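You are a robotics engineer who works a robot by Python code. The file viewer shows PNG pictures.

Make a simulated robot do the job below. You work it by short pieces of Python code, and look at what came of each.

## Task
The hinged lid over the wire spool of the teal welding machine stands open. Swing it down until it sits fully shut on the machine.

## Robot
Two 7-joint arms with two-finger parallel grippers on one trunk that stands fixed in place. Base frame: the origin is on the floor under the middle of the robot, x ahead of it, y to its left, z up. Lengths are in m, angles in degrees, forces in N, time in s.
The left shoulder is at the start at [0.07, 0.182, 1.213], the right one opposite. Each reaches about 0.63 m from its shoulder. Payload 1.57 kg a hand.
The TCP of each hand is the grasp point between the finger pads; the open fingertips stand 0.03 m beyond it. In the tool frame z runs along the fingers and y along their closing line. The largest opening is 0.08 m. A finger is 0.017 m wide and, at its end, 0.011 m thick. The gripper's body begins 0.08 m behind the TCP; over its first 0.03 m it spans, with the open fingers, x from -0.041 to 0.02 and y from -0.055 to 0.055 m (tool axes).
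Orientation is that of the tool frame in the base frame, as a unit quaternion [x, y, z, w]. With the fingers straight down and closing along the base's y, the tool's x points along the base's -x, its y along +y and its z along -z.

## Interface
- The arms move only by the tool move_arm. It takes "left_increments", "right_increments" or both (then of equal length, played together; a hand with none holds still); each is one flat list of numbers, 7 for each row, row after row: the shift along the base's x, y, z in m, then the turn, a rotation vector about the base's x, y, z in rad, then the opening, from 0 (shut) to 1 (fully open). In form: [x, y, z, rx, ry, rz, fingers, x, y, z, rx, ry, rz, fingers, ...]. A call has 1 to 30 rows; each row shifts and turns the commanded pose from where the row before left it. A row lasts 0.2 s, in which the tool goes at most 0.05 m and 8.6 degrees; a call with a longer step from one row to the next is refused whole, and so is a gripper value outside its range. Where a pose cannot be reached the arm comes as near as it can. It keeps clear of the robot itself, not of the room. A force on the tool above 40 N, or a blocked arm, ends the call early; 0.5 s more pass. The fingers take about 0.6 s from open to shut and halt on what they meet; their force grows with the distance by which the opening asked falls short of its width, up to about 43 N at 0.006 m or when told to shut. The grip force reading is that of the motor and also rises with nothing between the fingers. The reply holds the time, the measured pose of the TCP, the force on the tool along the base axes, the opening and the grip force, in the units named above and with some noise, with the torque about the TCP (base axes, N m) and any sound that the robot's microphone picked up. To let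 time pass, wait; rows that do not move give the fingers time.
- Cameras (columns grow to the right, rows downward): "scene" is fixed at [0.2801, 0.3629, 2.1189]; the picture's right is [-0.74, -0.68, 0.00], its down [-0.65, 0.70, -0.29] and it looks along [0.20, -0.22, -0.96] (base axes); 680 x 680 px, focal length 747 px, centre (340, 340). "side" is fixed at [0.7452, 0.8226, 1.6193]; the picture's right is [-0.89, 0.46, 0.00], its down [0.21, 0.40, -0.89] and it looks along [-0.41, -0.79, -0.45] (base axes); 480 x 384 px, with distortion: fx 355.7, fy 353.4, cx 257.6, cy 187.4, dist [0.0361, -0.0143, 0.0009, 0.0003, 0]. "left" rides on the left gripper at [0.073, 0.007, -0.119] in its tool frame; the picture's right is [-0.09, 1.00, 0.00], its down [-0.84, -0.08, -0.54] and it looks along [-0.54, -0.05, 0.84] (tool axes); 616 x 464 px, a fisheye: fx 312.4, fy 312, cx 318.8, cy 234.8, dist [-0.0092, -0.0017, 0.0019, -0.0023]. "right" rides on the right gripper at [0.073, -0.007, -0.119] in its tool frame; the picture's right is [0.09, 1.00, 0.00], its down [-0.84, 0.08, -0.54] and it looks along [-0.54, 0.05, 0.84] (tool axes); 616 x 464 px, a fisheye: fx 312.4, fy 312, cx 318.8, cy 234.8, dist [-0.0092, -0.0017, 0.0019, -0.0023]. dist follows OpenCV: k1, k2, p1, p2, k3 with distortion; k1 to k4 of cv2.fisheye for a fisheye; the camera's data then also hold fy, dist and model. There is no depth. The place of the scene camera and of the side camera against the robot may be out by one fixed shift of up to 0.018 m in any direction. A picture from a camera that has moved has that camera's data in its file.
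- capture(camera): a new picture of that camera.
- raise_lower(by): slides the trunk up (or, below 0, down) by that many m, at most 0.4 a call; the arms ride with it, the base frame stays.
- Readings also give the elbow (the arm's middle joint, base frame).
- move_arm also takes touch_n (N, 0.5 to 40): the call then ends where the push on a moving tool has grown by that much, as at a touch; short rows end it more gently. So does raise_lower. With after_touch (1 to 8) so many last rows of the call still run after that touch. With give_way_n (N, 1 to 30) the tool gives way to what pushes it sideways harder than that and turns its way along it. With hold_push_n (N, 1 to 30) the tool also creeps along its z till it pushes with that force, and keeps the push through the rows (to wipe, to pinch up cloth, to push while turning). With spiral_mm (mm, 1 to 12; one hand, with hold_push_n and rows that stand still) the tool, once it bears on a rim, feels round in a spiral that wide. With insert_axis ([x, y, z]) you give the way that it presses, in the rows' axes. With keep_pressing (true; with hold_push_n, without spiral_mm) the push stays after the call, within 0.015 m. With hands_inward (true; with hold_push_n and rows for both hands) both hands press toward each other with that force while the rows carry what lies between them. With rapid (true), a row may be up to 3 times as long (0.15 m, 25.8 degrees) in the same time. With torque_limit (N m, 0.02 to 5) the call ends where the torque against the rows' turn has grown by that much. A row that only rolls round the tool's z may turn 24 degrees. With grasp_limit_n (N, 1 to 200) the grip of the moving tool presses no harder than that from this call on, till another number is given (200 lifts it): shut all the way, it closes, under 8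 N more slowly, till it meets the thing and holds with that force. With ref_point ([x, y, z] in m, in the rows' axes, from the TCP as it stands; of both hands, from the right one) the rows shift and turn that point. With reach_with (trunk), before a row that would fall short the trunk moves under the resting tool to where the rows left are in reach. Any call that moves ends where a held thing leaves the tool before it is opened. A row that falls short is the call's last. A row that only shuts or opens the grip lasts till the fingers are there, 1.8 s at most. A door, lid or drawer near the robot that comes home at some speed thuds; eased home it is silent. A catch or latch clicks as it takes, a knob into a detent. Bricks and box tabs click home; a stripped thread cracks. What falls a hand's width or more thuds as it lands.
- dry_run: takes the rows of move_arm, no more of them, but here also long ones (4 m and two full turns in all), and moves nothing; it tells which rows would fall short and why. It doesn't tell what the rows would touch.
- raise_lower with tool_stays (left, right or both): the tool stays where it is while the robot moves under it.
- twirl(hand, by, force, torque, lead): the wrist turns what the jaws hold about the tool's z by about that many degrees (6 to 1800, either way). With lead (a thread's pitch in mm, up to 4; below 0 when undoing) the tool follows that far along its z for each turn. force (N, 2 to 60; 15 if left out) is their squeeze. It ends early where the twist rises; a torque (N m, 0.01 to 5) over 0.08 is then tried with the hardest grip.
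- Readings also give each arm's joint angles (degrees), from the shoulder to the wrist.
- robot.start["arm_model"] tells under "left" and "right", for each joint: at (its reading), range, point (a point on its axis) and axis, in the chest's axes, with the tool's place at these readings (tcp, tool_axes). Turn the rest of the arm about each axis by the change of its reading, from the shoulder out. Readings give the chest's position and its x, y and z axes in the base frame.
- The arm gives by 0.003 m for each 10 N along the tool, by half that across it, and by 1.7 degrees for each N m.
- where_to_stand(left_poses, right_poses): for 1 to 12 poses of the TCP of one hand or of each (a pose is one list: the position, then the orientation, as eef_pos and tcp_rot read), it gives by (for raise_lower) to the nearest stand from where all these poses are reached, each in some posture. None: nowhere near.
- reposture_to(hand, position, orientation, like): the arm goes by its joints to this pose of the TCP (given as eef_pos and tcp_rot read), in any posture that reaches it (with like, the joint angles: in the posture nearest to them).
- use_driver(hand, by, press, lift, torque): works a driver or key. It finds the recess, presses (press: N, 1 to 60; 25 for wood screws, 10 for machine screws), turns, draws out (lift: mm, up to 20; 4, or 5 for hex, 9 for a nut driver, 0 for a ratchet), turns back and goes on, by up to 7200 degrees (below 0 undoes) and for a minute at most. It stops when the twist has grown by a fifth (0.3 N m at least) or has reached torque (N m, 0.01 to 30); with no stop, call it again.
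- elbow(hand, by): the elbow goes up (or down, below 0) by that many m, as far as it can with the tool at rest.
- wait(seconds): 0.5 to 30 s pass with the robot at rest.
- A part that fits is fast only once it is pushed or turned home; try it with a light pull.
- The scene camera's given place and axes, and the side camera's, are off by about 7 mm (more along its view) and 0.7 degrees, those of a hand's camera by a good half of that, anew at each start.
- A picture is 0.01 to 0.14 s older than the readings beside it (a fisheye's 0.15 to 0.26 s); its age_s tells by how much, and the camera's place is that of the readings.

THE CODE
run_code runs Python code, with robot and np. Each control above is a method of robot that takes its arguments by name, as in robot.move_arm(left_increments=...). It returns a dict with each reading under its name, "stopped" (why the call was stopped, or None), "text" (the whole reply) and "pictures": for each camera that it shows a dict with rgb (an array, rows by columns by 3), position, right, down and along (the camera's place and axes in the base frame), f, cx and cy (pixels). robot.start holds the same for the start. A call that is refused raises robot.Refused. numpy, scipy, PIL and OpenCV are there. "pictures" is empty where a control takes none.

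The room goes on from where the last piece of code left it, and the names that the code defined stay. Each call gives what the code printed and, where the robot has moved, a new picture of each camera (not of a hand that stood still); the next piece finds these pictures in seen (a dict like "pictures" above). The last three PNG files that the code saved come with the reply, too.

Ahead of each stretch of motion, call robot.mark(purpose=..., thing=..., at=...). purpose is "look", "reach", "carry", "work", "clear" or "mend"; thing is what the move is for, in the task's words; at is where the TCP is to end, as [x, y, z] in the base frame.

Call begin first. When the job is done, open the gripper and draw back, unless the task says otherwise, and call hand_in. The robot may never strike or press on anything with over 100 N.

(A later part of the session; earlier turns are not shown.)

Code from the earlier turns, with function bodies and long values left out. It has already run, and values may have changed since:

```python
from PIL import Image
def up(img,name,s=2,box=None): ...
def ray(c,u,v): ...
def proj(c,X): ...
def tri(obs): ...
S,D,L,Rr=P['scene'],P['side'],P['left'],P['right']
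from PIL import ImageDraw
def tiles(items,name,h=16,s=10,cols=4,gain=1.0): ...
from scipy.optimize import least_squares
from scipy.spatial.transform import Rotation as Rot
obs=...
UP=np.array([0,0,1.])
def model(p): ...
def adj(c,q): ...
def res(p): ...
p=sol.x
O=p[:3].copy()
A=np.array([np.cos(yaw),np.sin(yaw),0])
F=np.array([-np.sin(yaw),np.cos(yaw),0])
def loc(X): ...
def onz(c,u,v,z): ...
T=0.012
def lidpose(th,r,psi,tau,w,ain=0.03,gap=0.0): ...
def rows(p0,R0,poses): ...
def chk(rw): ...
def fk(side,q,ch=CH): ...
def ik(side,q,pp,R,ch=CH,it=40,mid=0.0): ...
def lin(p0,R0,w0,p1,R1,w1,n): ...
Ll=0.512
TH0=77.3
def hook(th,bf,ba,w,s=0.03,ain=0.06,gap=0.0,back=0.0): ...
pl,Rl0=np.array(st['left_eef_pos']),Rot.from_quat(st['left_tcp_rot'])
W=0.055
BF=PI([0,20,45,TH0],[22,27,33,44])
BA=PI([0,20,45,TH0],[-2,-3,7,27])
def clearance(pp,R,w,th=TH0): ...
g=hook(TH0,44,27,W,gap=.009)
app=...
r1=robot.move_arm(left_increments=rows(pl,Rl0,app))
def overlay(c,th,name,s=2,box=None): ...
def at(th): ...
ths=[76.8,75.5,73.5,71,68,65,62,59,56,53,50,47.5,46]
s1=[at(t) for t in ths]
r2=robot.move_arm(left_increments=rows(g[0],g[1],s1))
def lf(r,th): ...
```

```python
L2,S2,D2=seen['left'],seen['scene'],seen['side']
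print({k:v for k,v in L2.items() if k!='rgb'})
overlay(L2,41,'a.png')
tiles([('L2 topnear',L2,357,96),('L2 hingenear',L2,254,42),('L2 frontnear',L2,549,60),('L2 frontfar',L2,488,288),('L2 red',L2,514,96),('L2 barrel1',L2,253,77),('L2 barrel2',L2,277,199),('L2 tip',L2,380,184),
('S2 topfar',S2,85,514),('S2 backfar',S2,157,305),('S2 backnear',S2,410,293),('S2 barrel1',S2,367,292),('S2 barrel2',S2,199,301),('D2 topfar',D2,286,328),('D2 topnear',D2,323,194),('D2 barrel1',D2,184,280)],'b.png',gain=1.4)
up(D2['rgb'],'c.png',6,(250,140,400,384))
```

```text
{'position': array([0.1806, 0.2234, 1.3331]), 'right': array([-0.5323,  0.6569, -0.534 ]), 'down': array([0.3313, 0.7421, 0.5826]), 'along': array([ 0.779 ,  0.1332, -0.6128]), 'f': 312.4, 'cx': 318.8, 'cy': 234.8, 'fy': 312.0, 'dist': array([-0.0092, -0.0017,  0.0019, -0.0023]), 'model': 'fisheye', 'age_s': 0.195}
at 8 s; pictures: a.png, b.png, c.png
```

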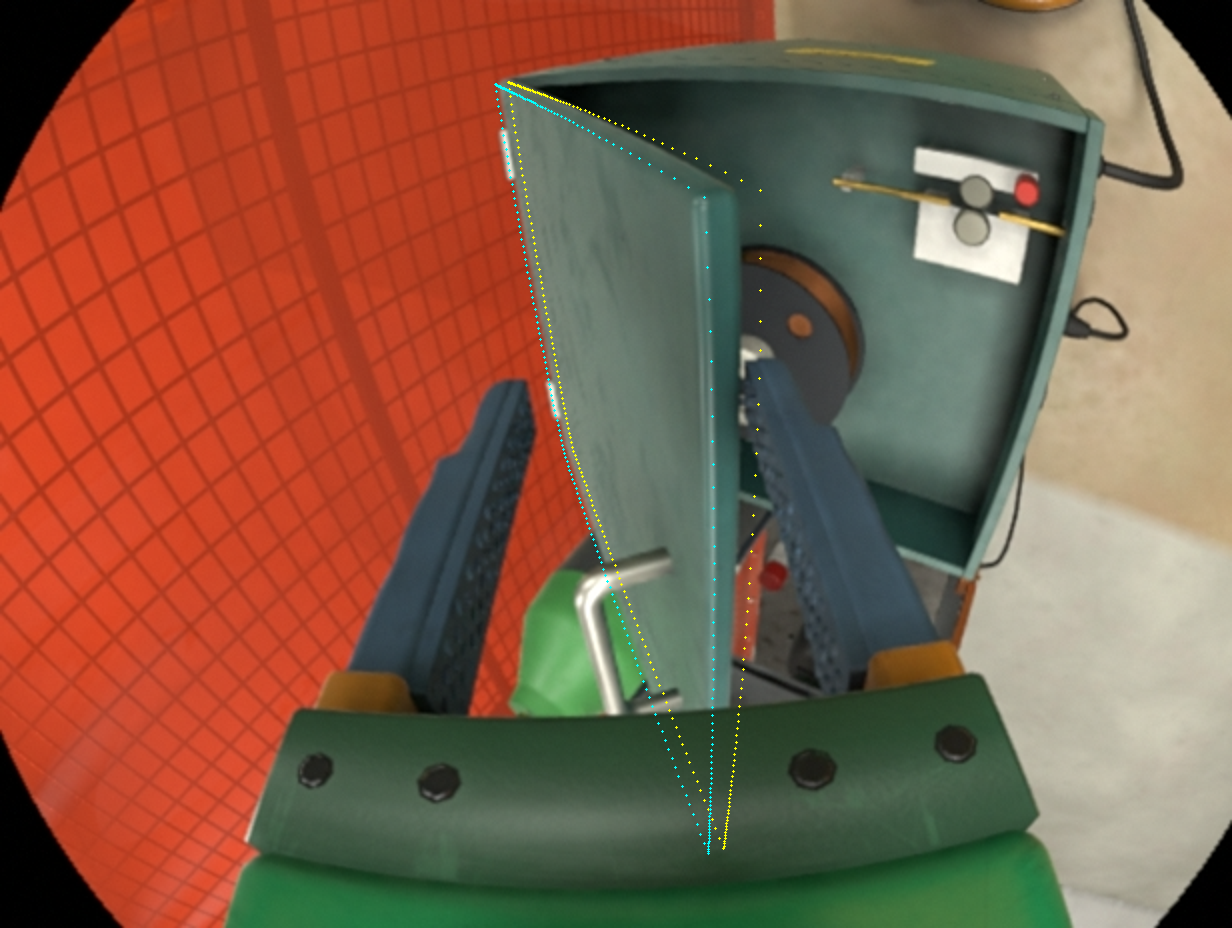

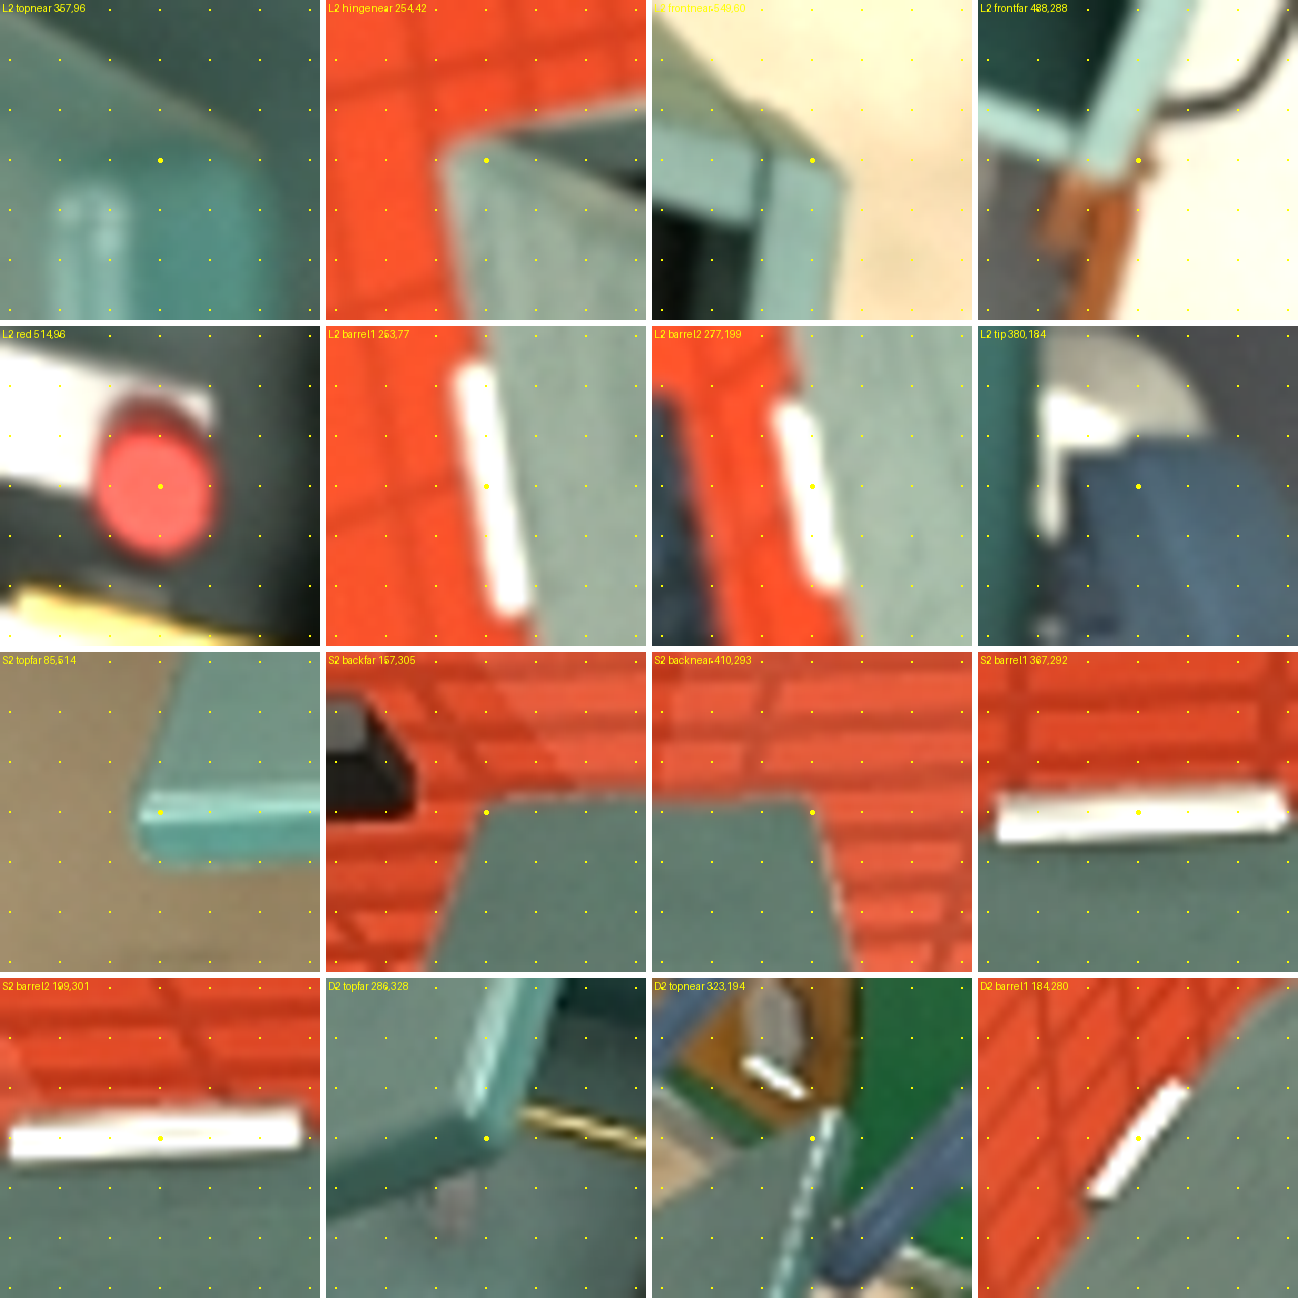

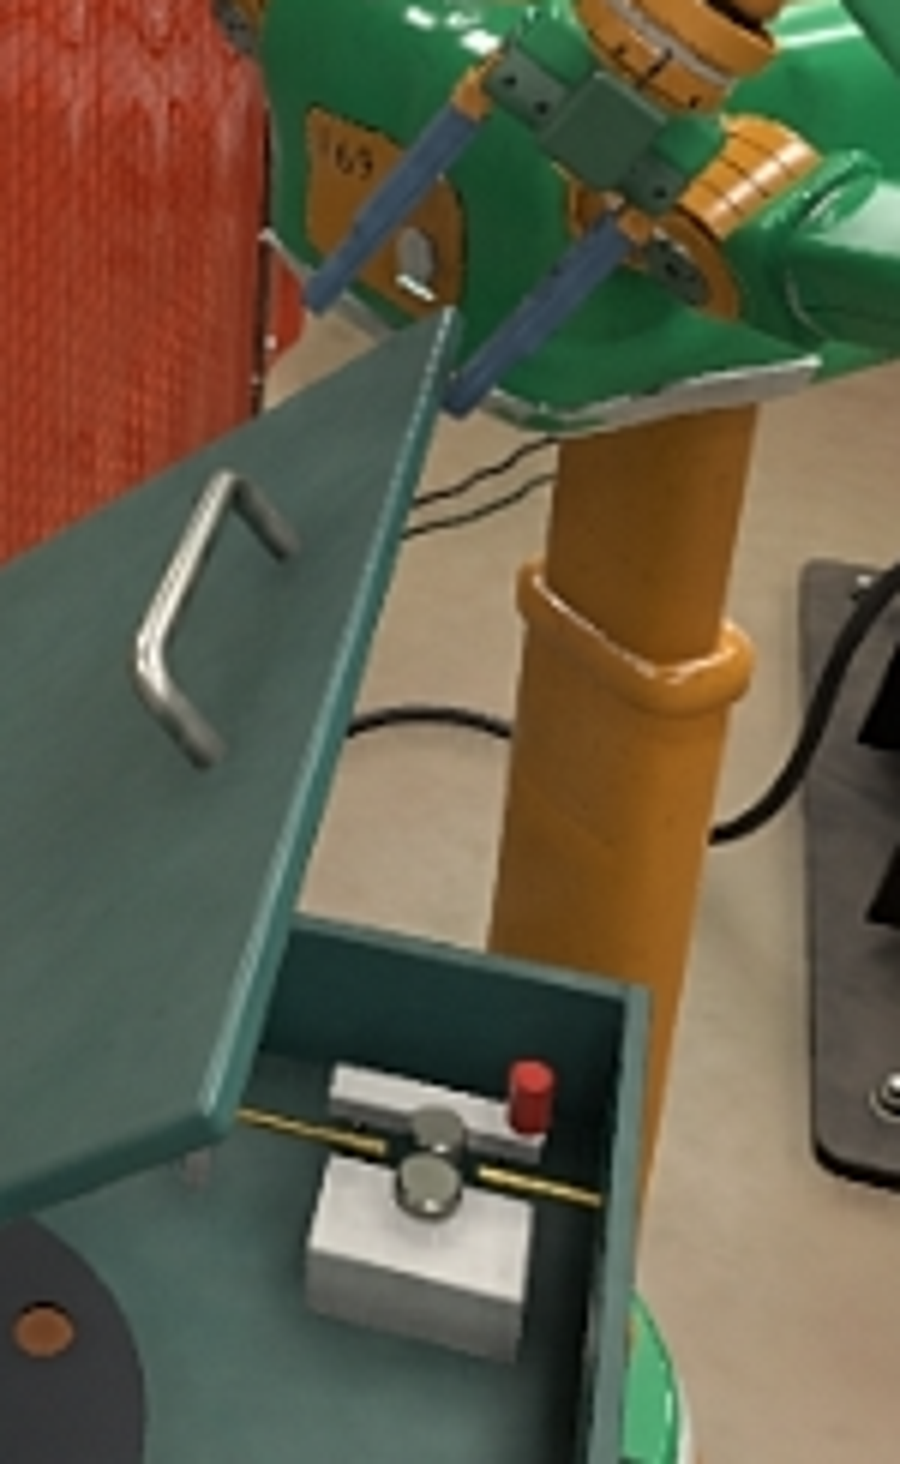

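```python
c3=robot.capture(camera='left');print(c3['text']);L3=c3['pictures']['left'];print(L3['position'],L3['along'])
print(r1['pictures'].keys())
def tcp_from_cam(c):
    M0=np.stack([L['right'],L['down'],L['along']],1);M=np.stack([c['right'],c['down'],c['along']],1)
    Q=Rot.from_matrix(M@M0.T);return c['position']+Q.apply(pl-L['position']),Q*Rl0
print(tcp_from_cam(L2)[0],tcp_from_cam(L3)[0],tcp_from_cam(L3)[1].as_quat(),s1[-1][1].as_quat())
up(np.clip(L3['rgb']*1.7,0,255).astype(np.uint8),'a.png',8,(330,150,450,270))
```

```text
taken
[0.1806 0.2234 1.3331] [ 0.779   0.1332 -0.6128]
dict_keys([])
[0.28880846 0.24039121 1.24678912] [0.28880846 0.24039121 1.24678912] [-0.3843342   0.87608296 -0.23909916  0.16612485] [-0.3836832   0.87590888 -0.23996791  0.16729084]
at 8 s; pictures: a.png
```

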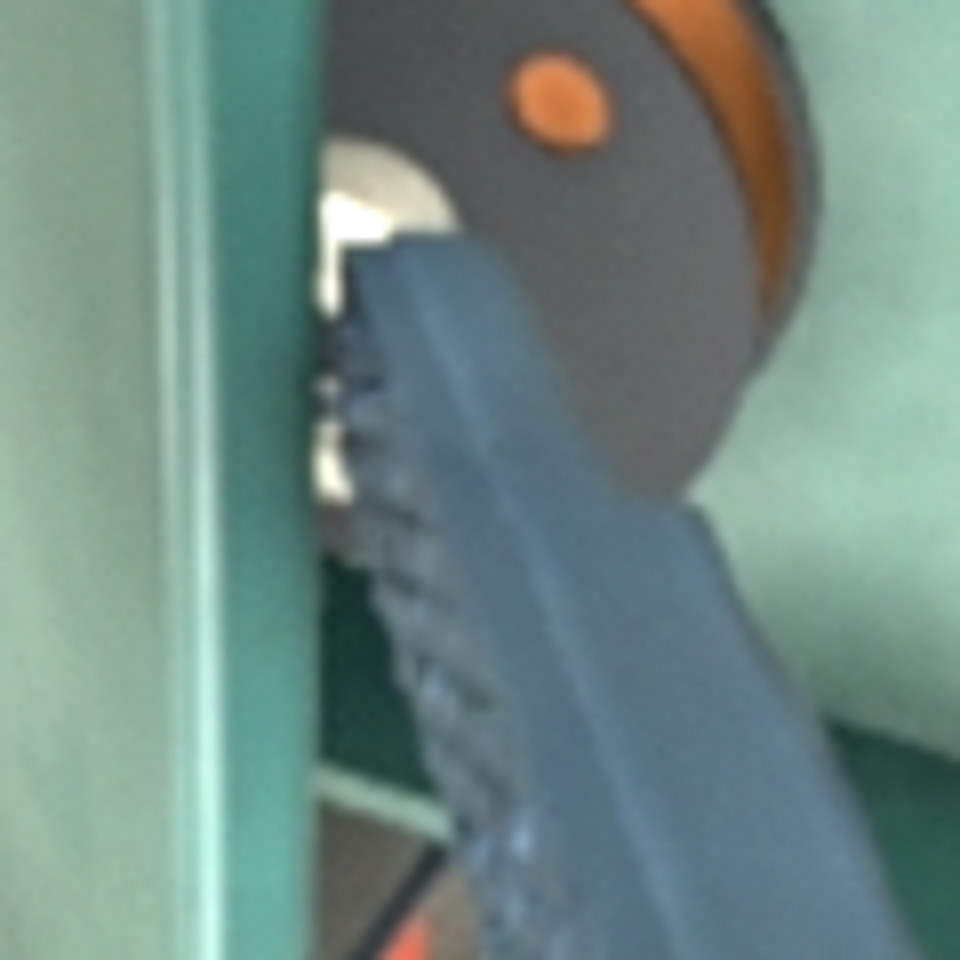

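```python
p2,R2=tcp_from_cam(L2);p2=(p2+np.array(r2['left_eef_pos']))/2
p1,R1=np.array(r1['left_eef_pos']),Rot.from_quat(r1['left_tcp_rot'])
def cam_at(pp,R):
    Q=R*Rl0.inv();c=dict(L);c['position']=pp+Q.apply(L['position']-pl)
    for k in('right','down','along'):c[k]=Q.apply(L[k])
    return c
cams2={'S':S,'D':D,'R':Rr,'L':L,'L1':cam_at(p1,R1),'L2':cam_at(p2,R2)}
obs2=[o for o in obs if not(o[0]=='L' and o[1] in('tni','tno'))]+[('L','tnm',87.3,444.8),
('L1','tnm',269,183),('L1','hf',436,151),('L1','ff',600,266),('L1','hub',548.5,147.5),
('L2','2tnm',357,95),('L2','fn',552.5,61),('L2','ff',486.5,290.3),('L2','red',513.7,96.8),('L2','b1',253.6,77),('L2','b2',276.7,199.8),('L2','2bno',249.3,41),
('S','2tfo',81.8,513.5),('S','2tfi',83.5,519.8),('S','2bfo',156.7,303.7),('S','2bno',409.8,291.2),('S','b1',367.3,292.3),('S','b2',198.6,300.7),
('D','2tfo',284,325.3),('D','2tfi',287.8,329.6),('D','2tno',324.3,190.6),('D','2tni',327.3,193),('D','b1',184,280.2),('D','2lt+',325.5,208),('D','2lt-',301.7,190.8),('S','2lt-',407.5,451.5)]
def model2(p):
    # Hh: near end of hinge axis; rim lies dz under it; lid outer face lies dn over it
    Hh=p[:3];yaw,Wd,Lb,th,Ll,T=p[3:9];th2,dz,dn,fh,a1,a2,rb=p[39:46]
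    a=np.array([np.cos(yaw),np.sin(yaw),0]);f=np.array([-np.sin(yaw),np.cos(yaw),0])
    M=model(p);Ob=Hh-dz*UP
    M.update(hn=Ob+fh*f,hf=Ob+fh*f+Wd*a,fn=Ob+Lb*f,ff=Ob+Lb*f+Wd*a,b1=Hh+a1*a,b2=Hh+a2*a)
    for pre,t in(('',th),('2',th2)):
        r=np.cos(t)*f+np.sin(t)*UP;n=-np.sin(t)*f+np.cos(t)*UP
        for sd,aa in(('n',0),('f',Wd)):
            for k,nn in(('o',dn),('m',dn-T/2),('i',dn-T)):
                M[pre+'t'+sd+k]=Hh+aa*a+Ll*r+nn*n;M[pre+'b'+sd+k]=Hh+aa*a+rb*r+nn*n
    M['2lt+']=p2+R2.apply([0,.0557/2+.0045,.03]);M['2lt-']=p2+R2.apply([0,-.0557/2-.0045,.03])
    return M
def adjc(c,q):
    Mx=np.stack([c['right'],c['down'],c['along']],1);return adj(c,np.r_[Mx@q[:3],Mx@q[3:]])
def camset(p): return {k:adjc(c,p[15+6*'SDLR'.index(k[0]):][:6]) for k,c in cams2.items()}
def res2(p):
    M=model2(p);cs=camset(p)
    e=[(proj(cs[k],M[n])[0]-[u,v])/(np.hypot(0.8,312*0.001/np.linalg.norm(M[n]-cs[k]['position'])) if k[0] in 'LR' else 0.6) for k,n,u,v in obs2]
    pr_=[p[15+6*i:21+6*i]/np.array([s]*3+[np.radians(t)]*3) for i,(s,t) in enumerate([(.007,.6),(.007,.6),(.003,.35),(.003,.35)])]
    return np.concatenate(e+pr_)
x0=np.r_[p[:15],np.zeros(24),np.radians(41),.012,0,.012,.07,.37,0]
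so=least_squares(res2,x0,x_scale=0.01);x=so.x;sd=np.sqrt(np.diag(np.linalg.inv(so.jac.T@so.jac)))
for n_,i in zip('hx hy hz yaw W Lb th Ll T th2 dz dn fh a1 a2 rb'.split(),list(range(9))+list(range(39,46))): print(n_,round(x[i],4),round(sd[i],4))
print(x[15:39].reshape(4,6).round(4));print([(o[:2],e.round(1)) for o,e in zip(obs2,so.fun[:2*len(obs2)].reshape(-1,2)) if abs(e).max()>1.5])
M=model2(x)
e0=R2.inv().apply(M['2tni']-p2);e1=R2.inv().apply(M['2tfi']-p2)
for xx in(-.0085,0,.0085): print('edge in tool',e0+(e1-e0)*(xx-e0[0])/(e1[0]-e0[0]))
cs=camset(x)
print(proj(cs['L2'],p2+R2.apply([[.0075,.0278,.03],[-.0075,.0278,.03],[.0075,-.0278,.03],[-.0075,-.0278,.03]])))
```

```text
hx 0.5156 0.0012
hy -0.0641 0.0011
hz 0.8964 0.0024
yaw 0.7856 0.0017
W 0.442 0.0011
Lb 0.5002 0.0016
th 1.3598 0.0046
Ll 0.4996 0.0025
T 0.0097 0.0005
th2 0.7149 0.0037
dz 0.0164 0.0023
dn -0.0042 0.0018
fh 0.0081 0.0013
a1 0.0734 0.001
a2 0.3673 0.0014
rb -0.0054 0.0036
[[-0.003  -0.0058  0.0065  0.0024 -0.0034  0.0086]
 [-0.0152  0.0061 -0.0028  0.0045  0.0055  0.0008]
 [-0.0008 -0.0006 -0.0008 -0.0071 -0.0029  0.0021]
 [ 0.0004 -0.0016 -0.0019  0.0066  0.0016 -0.0085]]
[(('R', 'hn'), array([ 1.7, -1. ])), (('L2', '2tnm'), array([ 1.8, -0.2])), (('D', '2lt+'), array([-2.4, -0.8])), (('S', '2lt-'), array([-0.9,  2.7]))]
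edge in tool [-0.0085      0.02675506  0.02315008]
edge in tool [0.         0.02677603 0.02203814]
edge in tool [0.0085    0.026797  0.0209262]
[[372.18376095 182.96187805]
 [372.54591316 208.04693823]
 [266.81840626 191.99735555]
 [271.53727812 216.35429247]]
at 8 s; pictures: none, as the robot has not moved
```

```python
H=x[:3].copy();A=np.array([np.cos(x[3]),np.sin(x[3]),0]);F=np.array([-np.sin(x[3]),np.cos(x[3]),0])
LL=x[7];DN=x[41]-x[8];TH2=np.degrees(x[39]);RIM=H[2]-x[40];LB=x[5]
def frame(bf,ba):
    b,c=np.radians([bf,ba]);zp=-np.cos(b)*UP-np.sin(b)*F;y=np.cos(b)*F-np.sin(b)*UP
    z=np.cos(c)*zp+np.sin(c)*A;return Rot.from_matrix(np.stack([np.cross(y,z),y,z],1))
def under(th,bf,ba,zc,ain=0.06):
    t=np.radians(th);E=H+ain*A+LL*(np.cos(t)*F+np.sin(t)*UP)+DN*(-np.sin(t)*F+np.cos(t)*UP)
    R=frame(bf,ba);return E-R.apply([0,W/2,zc]),R,W
pc,Rc=s1[-1][:2]
print(TH2,RIM,float(BF(46)),float(BA(46)),'cmd-meas in tool',Rc.inv().apply(pc-p2),'model now',Rc.inv().apply(under(TH2,33.3,7.5,.022)[0]-pc))
for be in(40,45,50,55):
  for ae in(0.06,0.09):
    ps=[under(t,np.interp(t,[2,41],[be,33.3]),np.interp(t,[15,41],[0,7.5]),.008,np.interp(t,[2,41],[ae,.06])) for t in np.linspace(41,2,10)]
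    ps.append(under(0,be,0,.04,ae));ps.append((ps[-1][0]+.06*F+.08*UP,ps[-1][1],.08))
    q=r2['left_joint angles'];Q=[]
    for pp,R,w in ps:
        q,e1,e2,pts=ik('left',q,pp,R,mid=0.003);Q.append(q)
    print(be,ae,Q[-2].round(0),np.abs(Q).max(0).round(0),robot.dry_run(left_increments=rows(pc,Rc,ps))['text'])
```

```text
40.96155989631525 0.8800072836333158 33.28153465126413 7.486307220032795 cmd-meas in tool [-0.0015431  -0.00385998  0.00053331] model now [-0.00136094  0.00320269 -0.00018688]
40 0.06 [ 125.  146. -123.  110.  -82.   78. -167.] [150. 146. 127. 130.  86. 102. 169.] every row is in reach
40 0.09 [ 129.  139. -126.  101.  -80.   78. -168.] [150. 139. 130. 127.  83. 102. 169.] every row is in reach
45 0.06 [ 127.  147. -123.  104.  -77.   80. -172.] [150. 147. 128. 130.  80. 102. 172.] left hand would fall short: row 11, 12 (row 11: joint 2, 7 at its end (1 is at the shoulder); short by 0.009 m and 0.0 degrees; another posture of the arm reaches the last pose; with reach_with the robot looks for a place from which the rows are in reach)
45 0.09 [ 135.  143. -124.   96.  -80.   85. -172.] [150. 143. 129. 126.  80. 102. 172.] every row is in reach
50 0.06 [ 132.  147. -122.   98.  -76.   86. -172.] [150. 147. 127. 129.  76. 111. 172.] left hand would fall short: row 10, 11, 12 (row 10: joint 2, 7 at its end (1 is at the shoulder); short by 0.018 m and 1.0 degrees; another posture of the arm reaches the last pose; with reach_with the robot looks for a place from which the rows are in reach)
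50 0.09 [ 145.  147. -120.   89.  -84.   95. -172.] [150. 147. 126. 126.  84. 114. 172.] left hand would fall short: row 10, 11, 12 (row 10: joint 2, 7 at its end (1 is at the shoulder); short by 0.009 m and 1.0 degrees; another posture of the arm reaches the last pose; with reach_with the robot looks for a place from which the rows are in reach)
55 0.06 [ 137.  147. -120.   92.  -76.   92. -172.] [150. 147. 126. 129.  76. 115. 172.] left hand would fall short: row 9, 10, 11, 12 (row 9: joint 2, 7 at its end (1 is at the shoulder); short by 0.004 m and 0.0 degrees; another posture of the arm reaches the last pose; with reach_with the robot looks for a place from which the rows are in reach)
55 0.09 [ 150.  147. -118.   82.  -84.  100. -172.] [150. 147. 124. 126.  84. 115. 172.] left hand would fall short: row 10, 11, 12 (row 10: joint 2, 7 at its end (1 is at the shoulder); short by 0.028 m and 2.0 degrees; another posture of the arm reaches the last pose; with reach_with the robot looks for a place from which the rows are in reach)
at 8 s; pictures: scene, side
```

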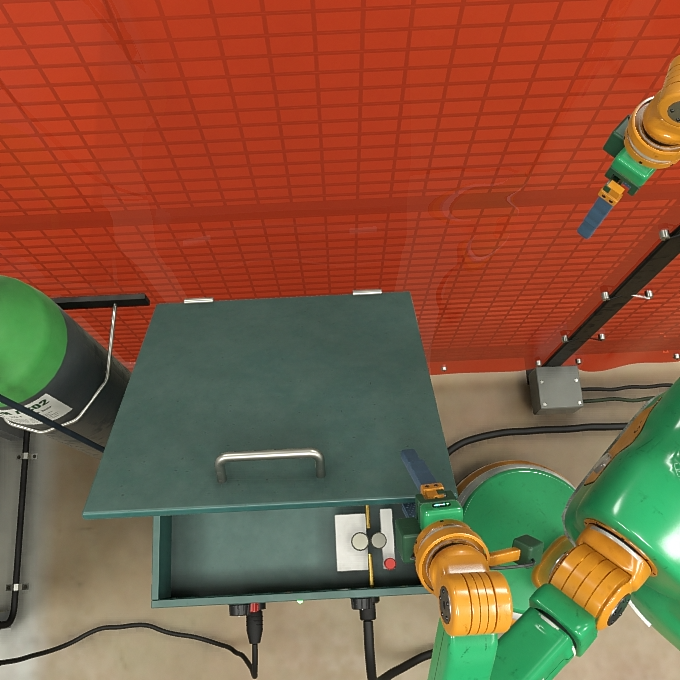

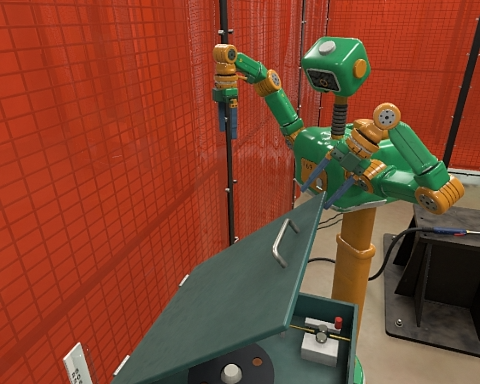

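```python
off=pc-under(TH2,33.28,7.49,.022)[0]
ths=[41,40.6,39.5,37.7,35.3,32.6,29.8,27,24.2,21.4,18.6,15.8,13,10.4,8,6,4.5,3.5,3.0]
zcs=[.016,.009,.005,.005]+list(np.interp(ths[4:],[3,32],[.015,.005]))
ains=[.061,.065,.072,.080,.086,.09]+[.09]*13
s2=[]
for t,zc,ai in zip(ths,zcs,ains):
    pp,R,w=under(t,np.interp(t,[22,41],[40,33.28]),np.interp(t,[18,41],[0,7.49]),zc,ai);s2.append((pp+off,R,w))
rw=rows(pc,Rc,s2);print(chk(rw));d=robot.dry_run(left_increments=rw)['text'];print(d)
if d.startswith('every row'):
    robot.mark(purpose='work',thing='hinged lid of the welding machine',at=[float(v) for v in s2[-1][0]])
    r3=robot.move_arm(left_increments=rw);print(r3['text']);print(s2[-1][0],s2[-1][1].as_quat(),lf(r3,3))
```

```text
(19, np.float64(0.024), np.float64(1.3))
every row is in reach
time: 11.7
left_eef_pos: [0.2303, 0.344, 0.9392]
left_tcp_rot: [-0.361, 0.868, -0.316, 0.131]
left_contact_force: [-2.8, 1.1, -4.4]
left_moment: [0.05, 0.03, -0.02]
left_width: 0.0557
left_finger_force: 2.4
left_joint angles: [124.3, 137.1, -125.6, 107.0, -78.5, 73.4, -163.3]
left_elbow: [-0.0461, 0.345, 1.1158]
right_eef_pos: [0.3346, -0.1797, 1.2964]
right_tcp_rot: [0.002, 1.0, 0.0, 0.0]
right_contact_force: [0.5, -0.4, 0.1]
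right_moment: [0.01, 0.03, 0.01]
right_width: 0.08
right_finger_force: 0.1
right_joint angles: [157.1, 17.4, -139.7, 53.1, -30.7, 115.5, -159.4]
right_elbow: [0.1702, -0.2351, 1.4014]
left joints allow a turn about the tool's z of: [10.0, -360.0]
trunk travel left (down, up): [-0.85, 0.09]
chest position: [0.0005, 0.0015, 1.213]
chest axes: [[1.0, 0.0001, -0.0006], [-0.0001, 1.0, -0.0022], [0.0006, 0.0022, 1.0]]
[0.23505397 0.34170809 0.93930545] [-0.35970722  0.86812035 -0.31596997  0.13092272] [-1.2  2.5 -4.5]
at 12 s; pictures: scene, left, side
```

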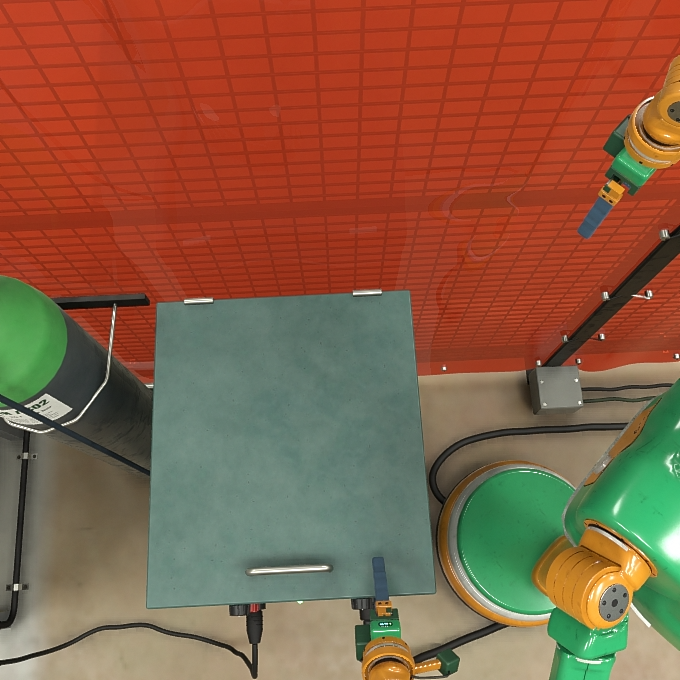

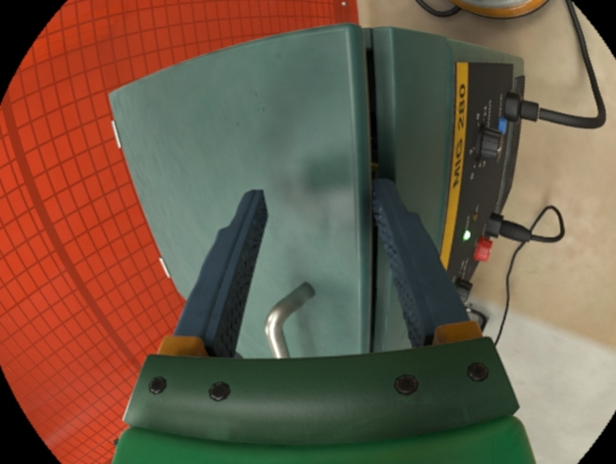

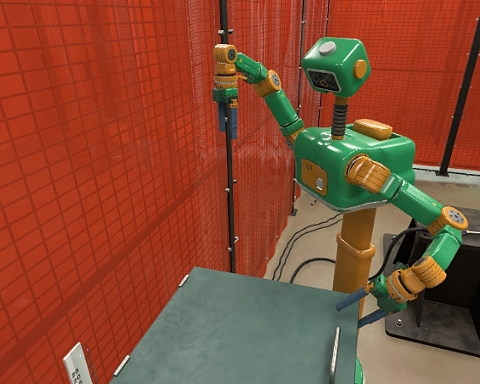

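```python
L4,D4,S4=seen['left'],seen['side'],seen['scene']
p4,R4=tcp_from_cam(L4);print(p4,r3['left_eef_pos']);p4=(p4+np.array(r3['left_eef_pos']))/2
def hz(X): X=np.array(X);return np.array([(X-H)@A,(X-H)@F-LB,X[2]-RIM]).round(4)
print('pad tip',hz(p4+R4.apply([0,.0278,.03])),'back of tip',hz(p4+R4.apply([0,.0388,.03])))
cL=adjc(cam_at(p4,R4),x[27:33]);cL['rgb']=L4['rgb'];cD=dict(cs['D']);cD['rgb']=D4['rgb']
def ov(c,box,s,name,th,pp,R,gain=1.5):
    im=Image.fromarray(np.clip(c['rgb']*gain,0,255).astype(np.uint8)).crop(box);im=im.resize((im.width*s,im.height*s),Image.BICUBIC);d=ImageDraw.Draw(im)
    t=np.radians(th);rh=np.cos(t)*F+np.sin(t)*UP;n=-np.sin(t)*F+np.cos(t)*UP
    aa=np.linspace(0,.2,21)[:,None]*A
    for pts,col in((H+LB*F+(RIM-H[2])*UP+aa,'red'),(H+LL*rh+DN*n+aa,'yellow'),(H+LL*rh+(DN+.01)*n+aa,'cyan'),(pp+R.apply([[a_,y_,.03] for a_ in(-.0085,.0085) for y_ in(.0278,.0388,-.0278,-.0388)]),'white')):
        for u_,v_ in (proj(c,pts)-box[:2])*s: d.ellipse((u_-2,v_-2,u_+2,v_+2),fill=col)
    im.save(name)
ov(cL,(320,10,440,250),5,'a.png',2.3,p4,R4)
ov(cD,(325,280,395,345),14,'b.png',2.3,p4,R4)
```

```text
[0.23173804 0.34527495 0.93658556] [0.2303, 0.344, 0.9392]
pad tip [ 0.0878 -0.008   0.017 ] back of tip [0.0878 0.0004 0.01  ]
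at 12 s; pictures: a.png, b.png
```

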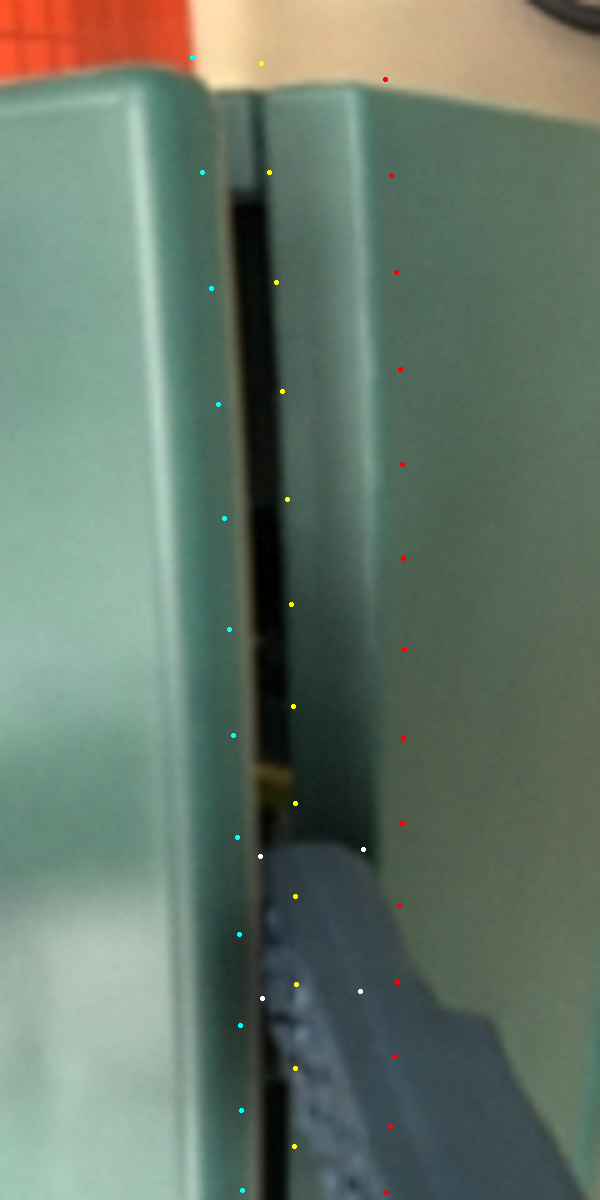

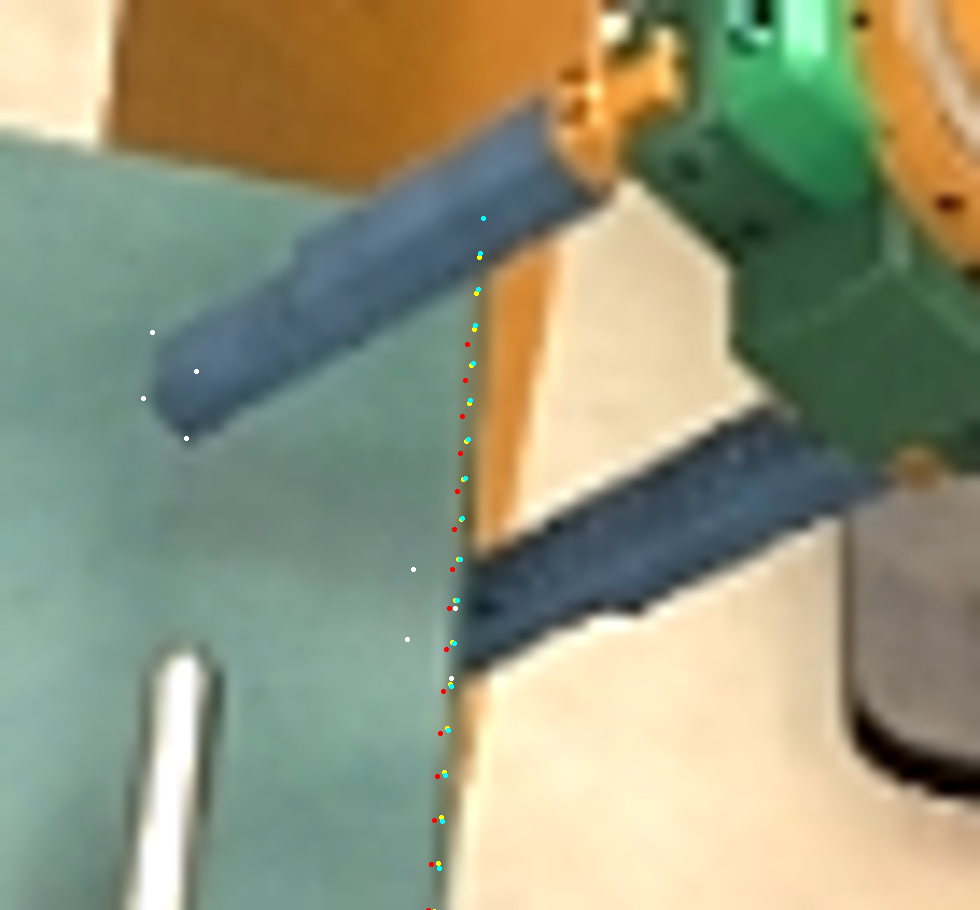

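```python
pc,Rc=s2[-1][:2]
pts=[(.0015,-.002),(.0033,-.0044),(.005,-.0066),(.0063,-.0082),(.0074,-.0095),(.0084,-.0107),(.0094,-.0118),(.0104,-.0128),(.0118,-.014),(.0136,-.0154),(.016,-.0168)]
s3=[(pc+f_*F+z_*UP,Rc,W) for f_,z_ in pts]
robot.mark(purpose='work',thing='hinged lid of the welding machine',at=[float(v) for v in s3[-1][0]])
r4=robot.move_arm(left_increments=rows(pc,Rc,s3));print(r4['text'])
```

```text
time: 14.9
left_eef_pos: [0.2214, 0.352, 0.9218]
left_tcp_rot: [-0.361, 0.868, -0.316, 0.131]
left_contact_force: [1.0, 0.5, -0.2]
left_moment: [0.0, 0.02, 0.03]
left_width: 0.0549
left_finger_force: 0.0
left_joint angles: [124.7, 138.1, -127.7, 102.0, -77.9, 73.1, -169.2]
left_elbow: [-0.0471, 0.3421, 1.1142]
right_eef_pos: [0.335, -0.18, 1.2961]
right_tcp_rot: [0.002, 1.0, 0.0, 0.0]
right_contact_force: [-0.3, 0.4, -0.1]
right_moment: [-0.04, 0.01, 0.0]
right_width: 0.08
right_finger_force: 0.0
right_joint angles: [157.1, 17.2, -139.7, 53.0, -30.6, 115.5, -159.3]
right_elbow: [0.1692, -0.2341, 1.4024]
left joints allow a turn about the tool's z of: [0.0, -360.0]
trunk travel left (down, up): [-0.85, 0.09]
chest position: [0.0015, 0.002, 1.213]
chest axes: [[1.0, 0.0, -0.001], [0.0, 1.0, -0.0011], [0.001, 0.0011, 1.0]]
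at 15 s; pictures: scene, left, side
```

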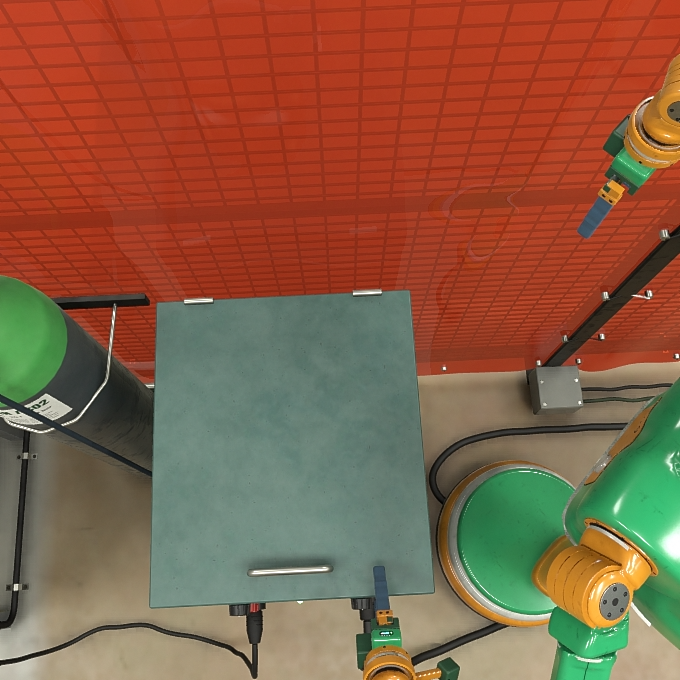

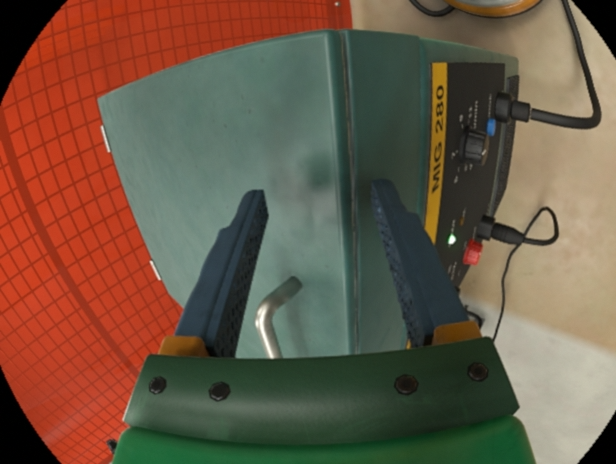

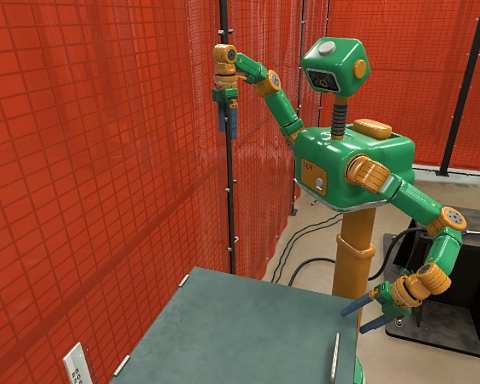

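```python
L5=seen['left'];R5=robot.capture(camera='right')['pictures']['right']
up(np.clip(L5['rgb']*1.5,0,255).astype(np.uint8),'a.png',10,(300,15,390,105))
up(np.clip(R5['rgb']*1.7,0,255).astype(np.uint8),'b.png',5,(350,40,610,230))
pc,Rc=s3[-1][:2]
e_=[.04,.14,.29,.47,.65,.81,.93,1]
ret=[(pc+s*(0.045*F+0.11*UP),frame(40-10*s,0),min(.08,W+.06*s)) for s in e_]
print(robot.dry_run(left_increments=rows(pc,Rc,ret))['text'])
```

```text
every row is in reach
at 15 s; pictures: scene, side, a.png, b.png
```

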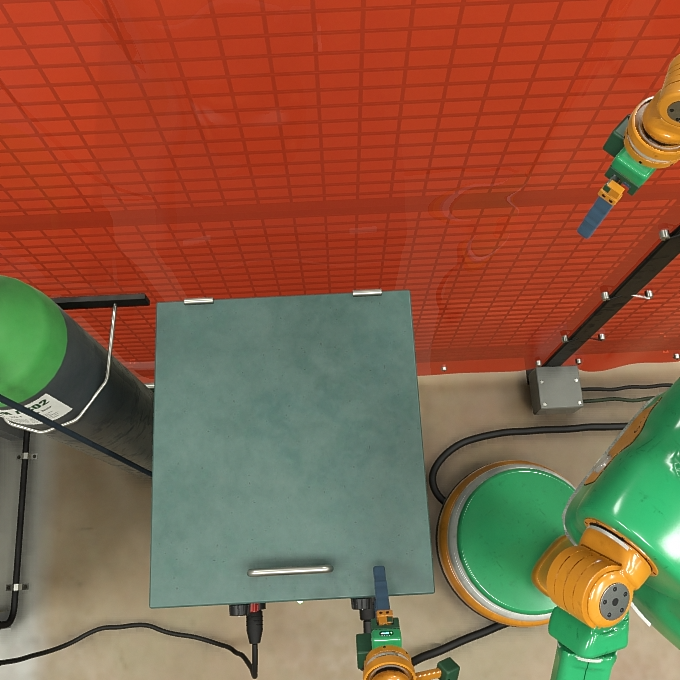

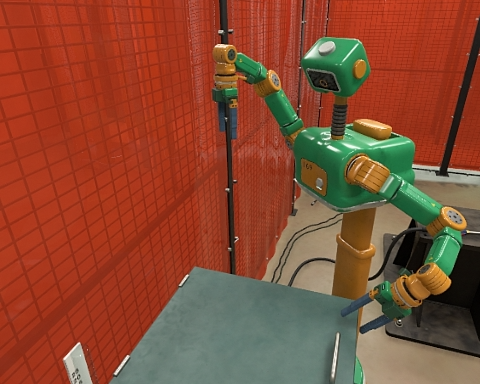

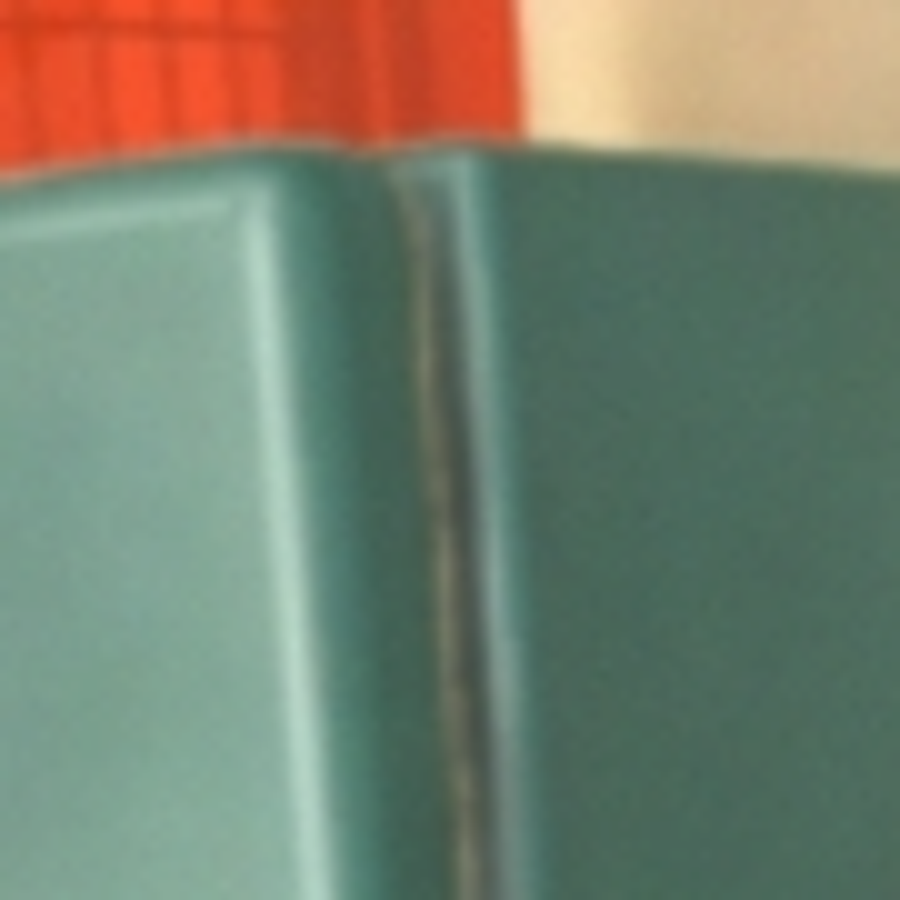

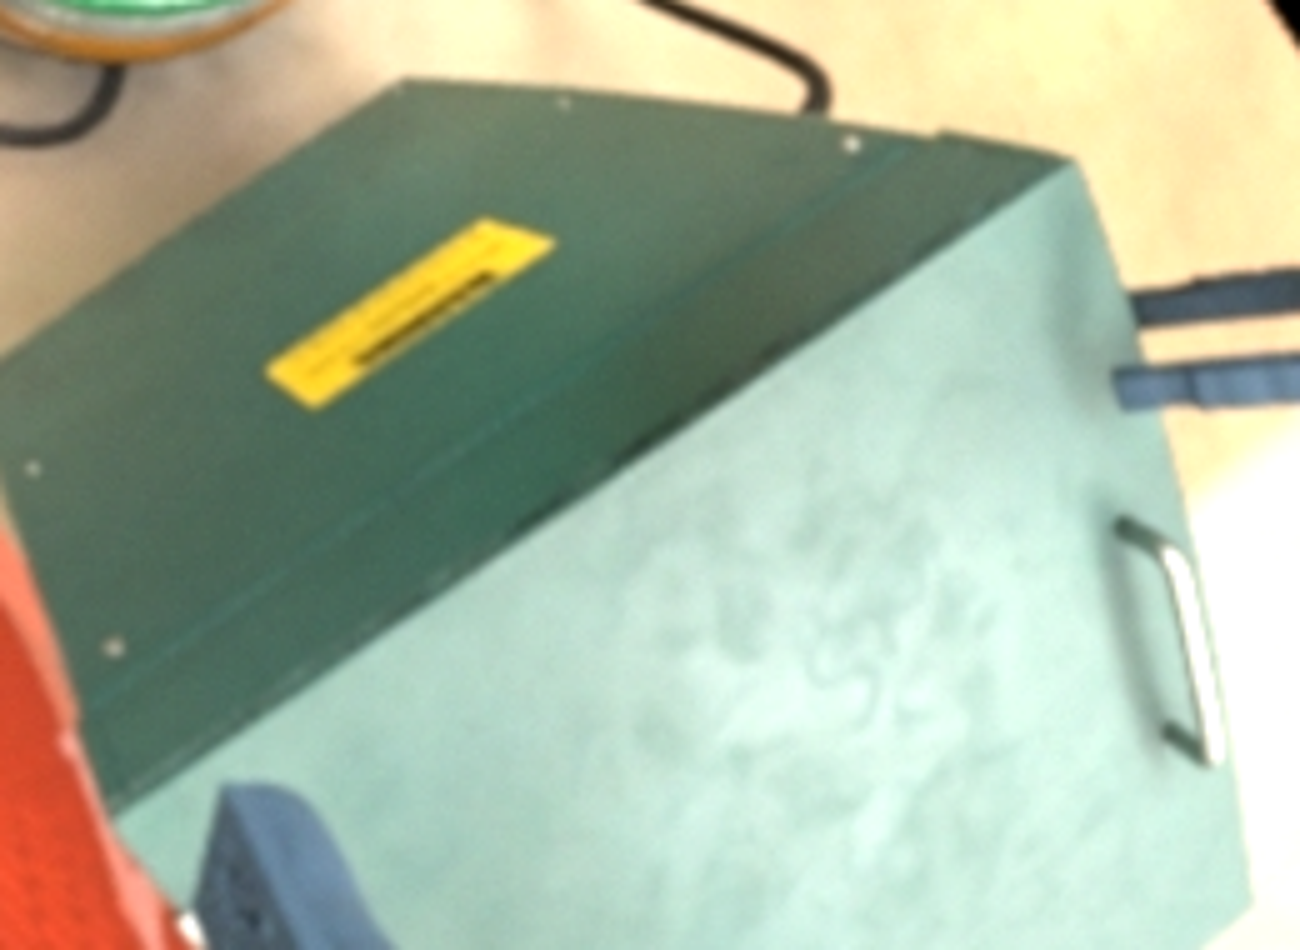

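```python
robot.mark(purpose='clear',thing='hinged lid of the welding machine',at=[float(v) for v in ret[-1][0]])
r5=robot.move_arm(left_increments=rows(pc,Rc,ret));print(r5['text'])
```

```text
time: 16.8
left_eef_pos: [0.1905, 0.3856, 1.0306]
left_tcp_rot: [-0.371, 0.891, -0.241, 0.1]
left_contact_force: [0.2, -0.5, 0.3]
left_moment: [0.0, 0.0, -0.01]
left_width: 0.0801
left_finger_force: 0.0
left_joint angles: [110.7, 133.3, -94.0, 109.6, -71.8, 93.0, -154.6]
left_elbow: [-0.0544, 0.3543, 1.1657]
right_eef_pos: [0.3349, -0.1798, 1.2962]
right_tcp_rot: [0.002, 1.0, 0.0, 0.0]
right_contact_force: [0.3, -0.1, 1.1]
right_moment: [-0.01, 0.02, 0.0]
right_width: 0.08
right_finger_force: 0.1
right_joint angles: [157.2, 17.4, -139.7, 53.7, -30.6, 115.2, -159.1]
right_elbow: [0.1672, -0.232, 1.402]
left joints allow a turn about the tool's z of: [20.0, -360.0]
trunk travel left (down, up): [-0.85, 0.09]
chest position: [0.0015, 0.0009, 1.212]
chest axes: [[1.0, 0.0, -0.0009], [0.0, 1.0, -0.0012], [0.0009, 0.0012, 1.0]]
at 17 s; pictures: scene, left, side
```

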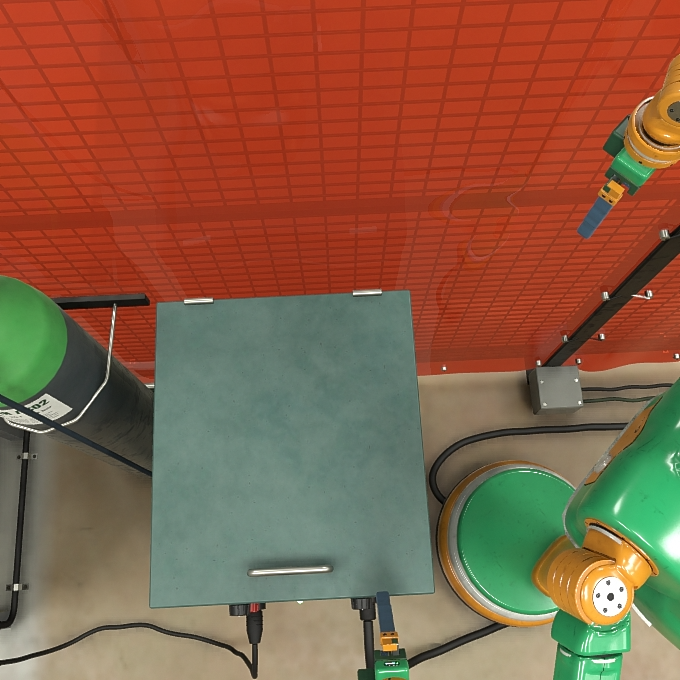

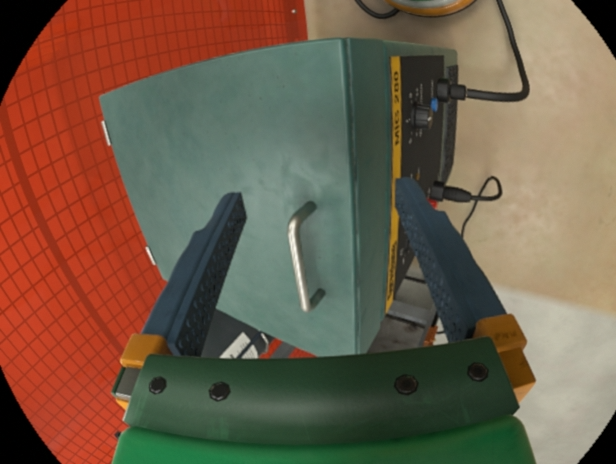

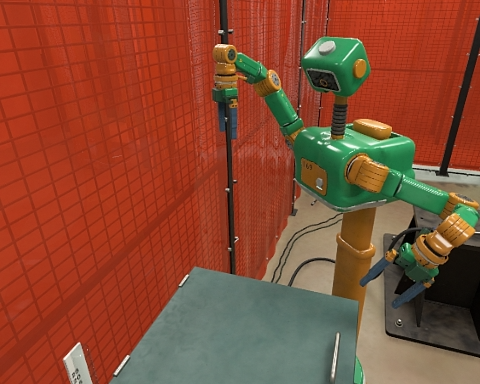

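Request:
hand_in()

```text
Handed in.
```

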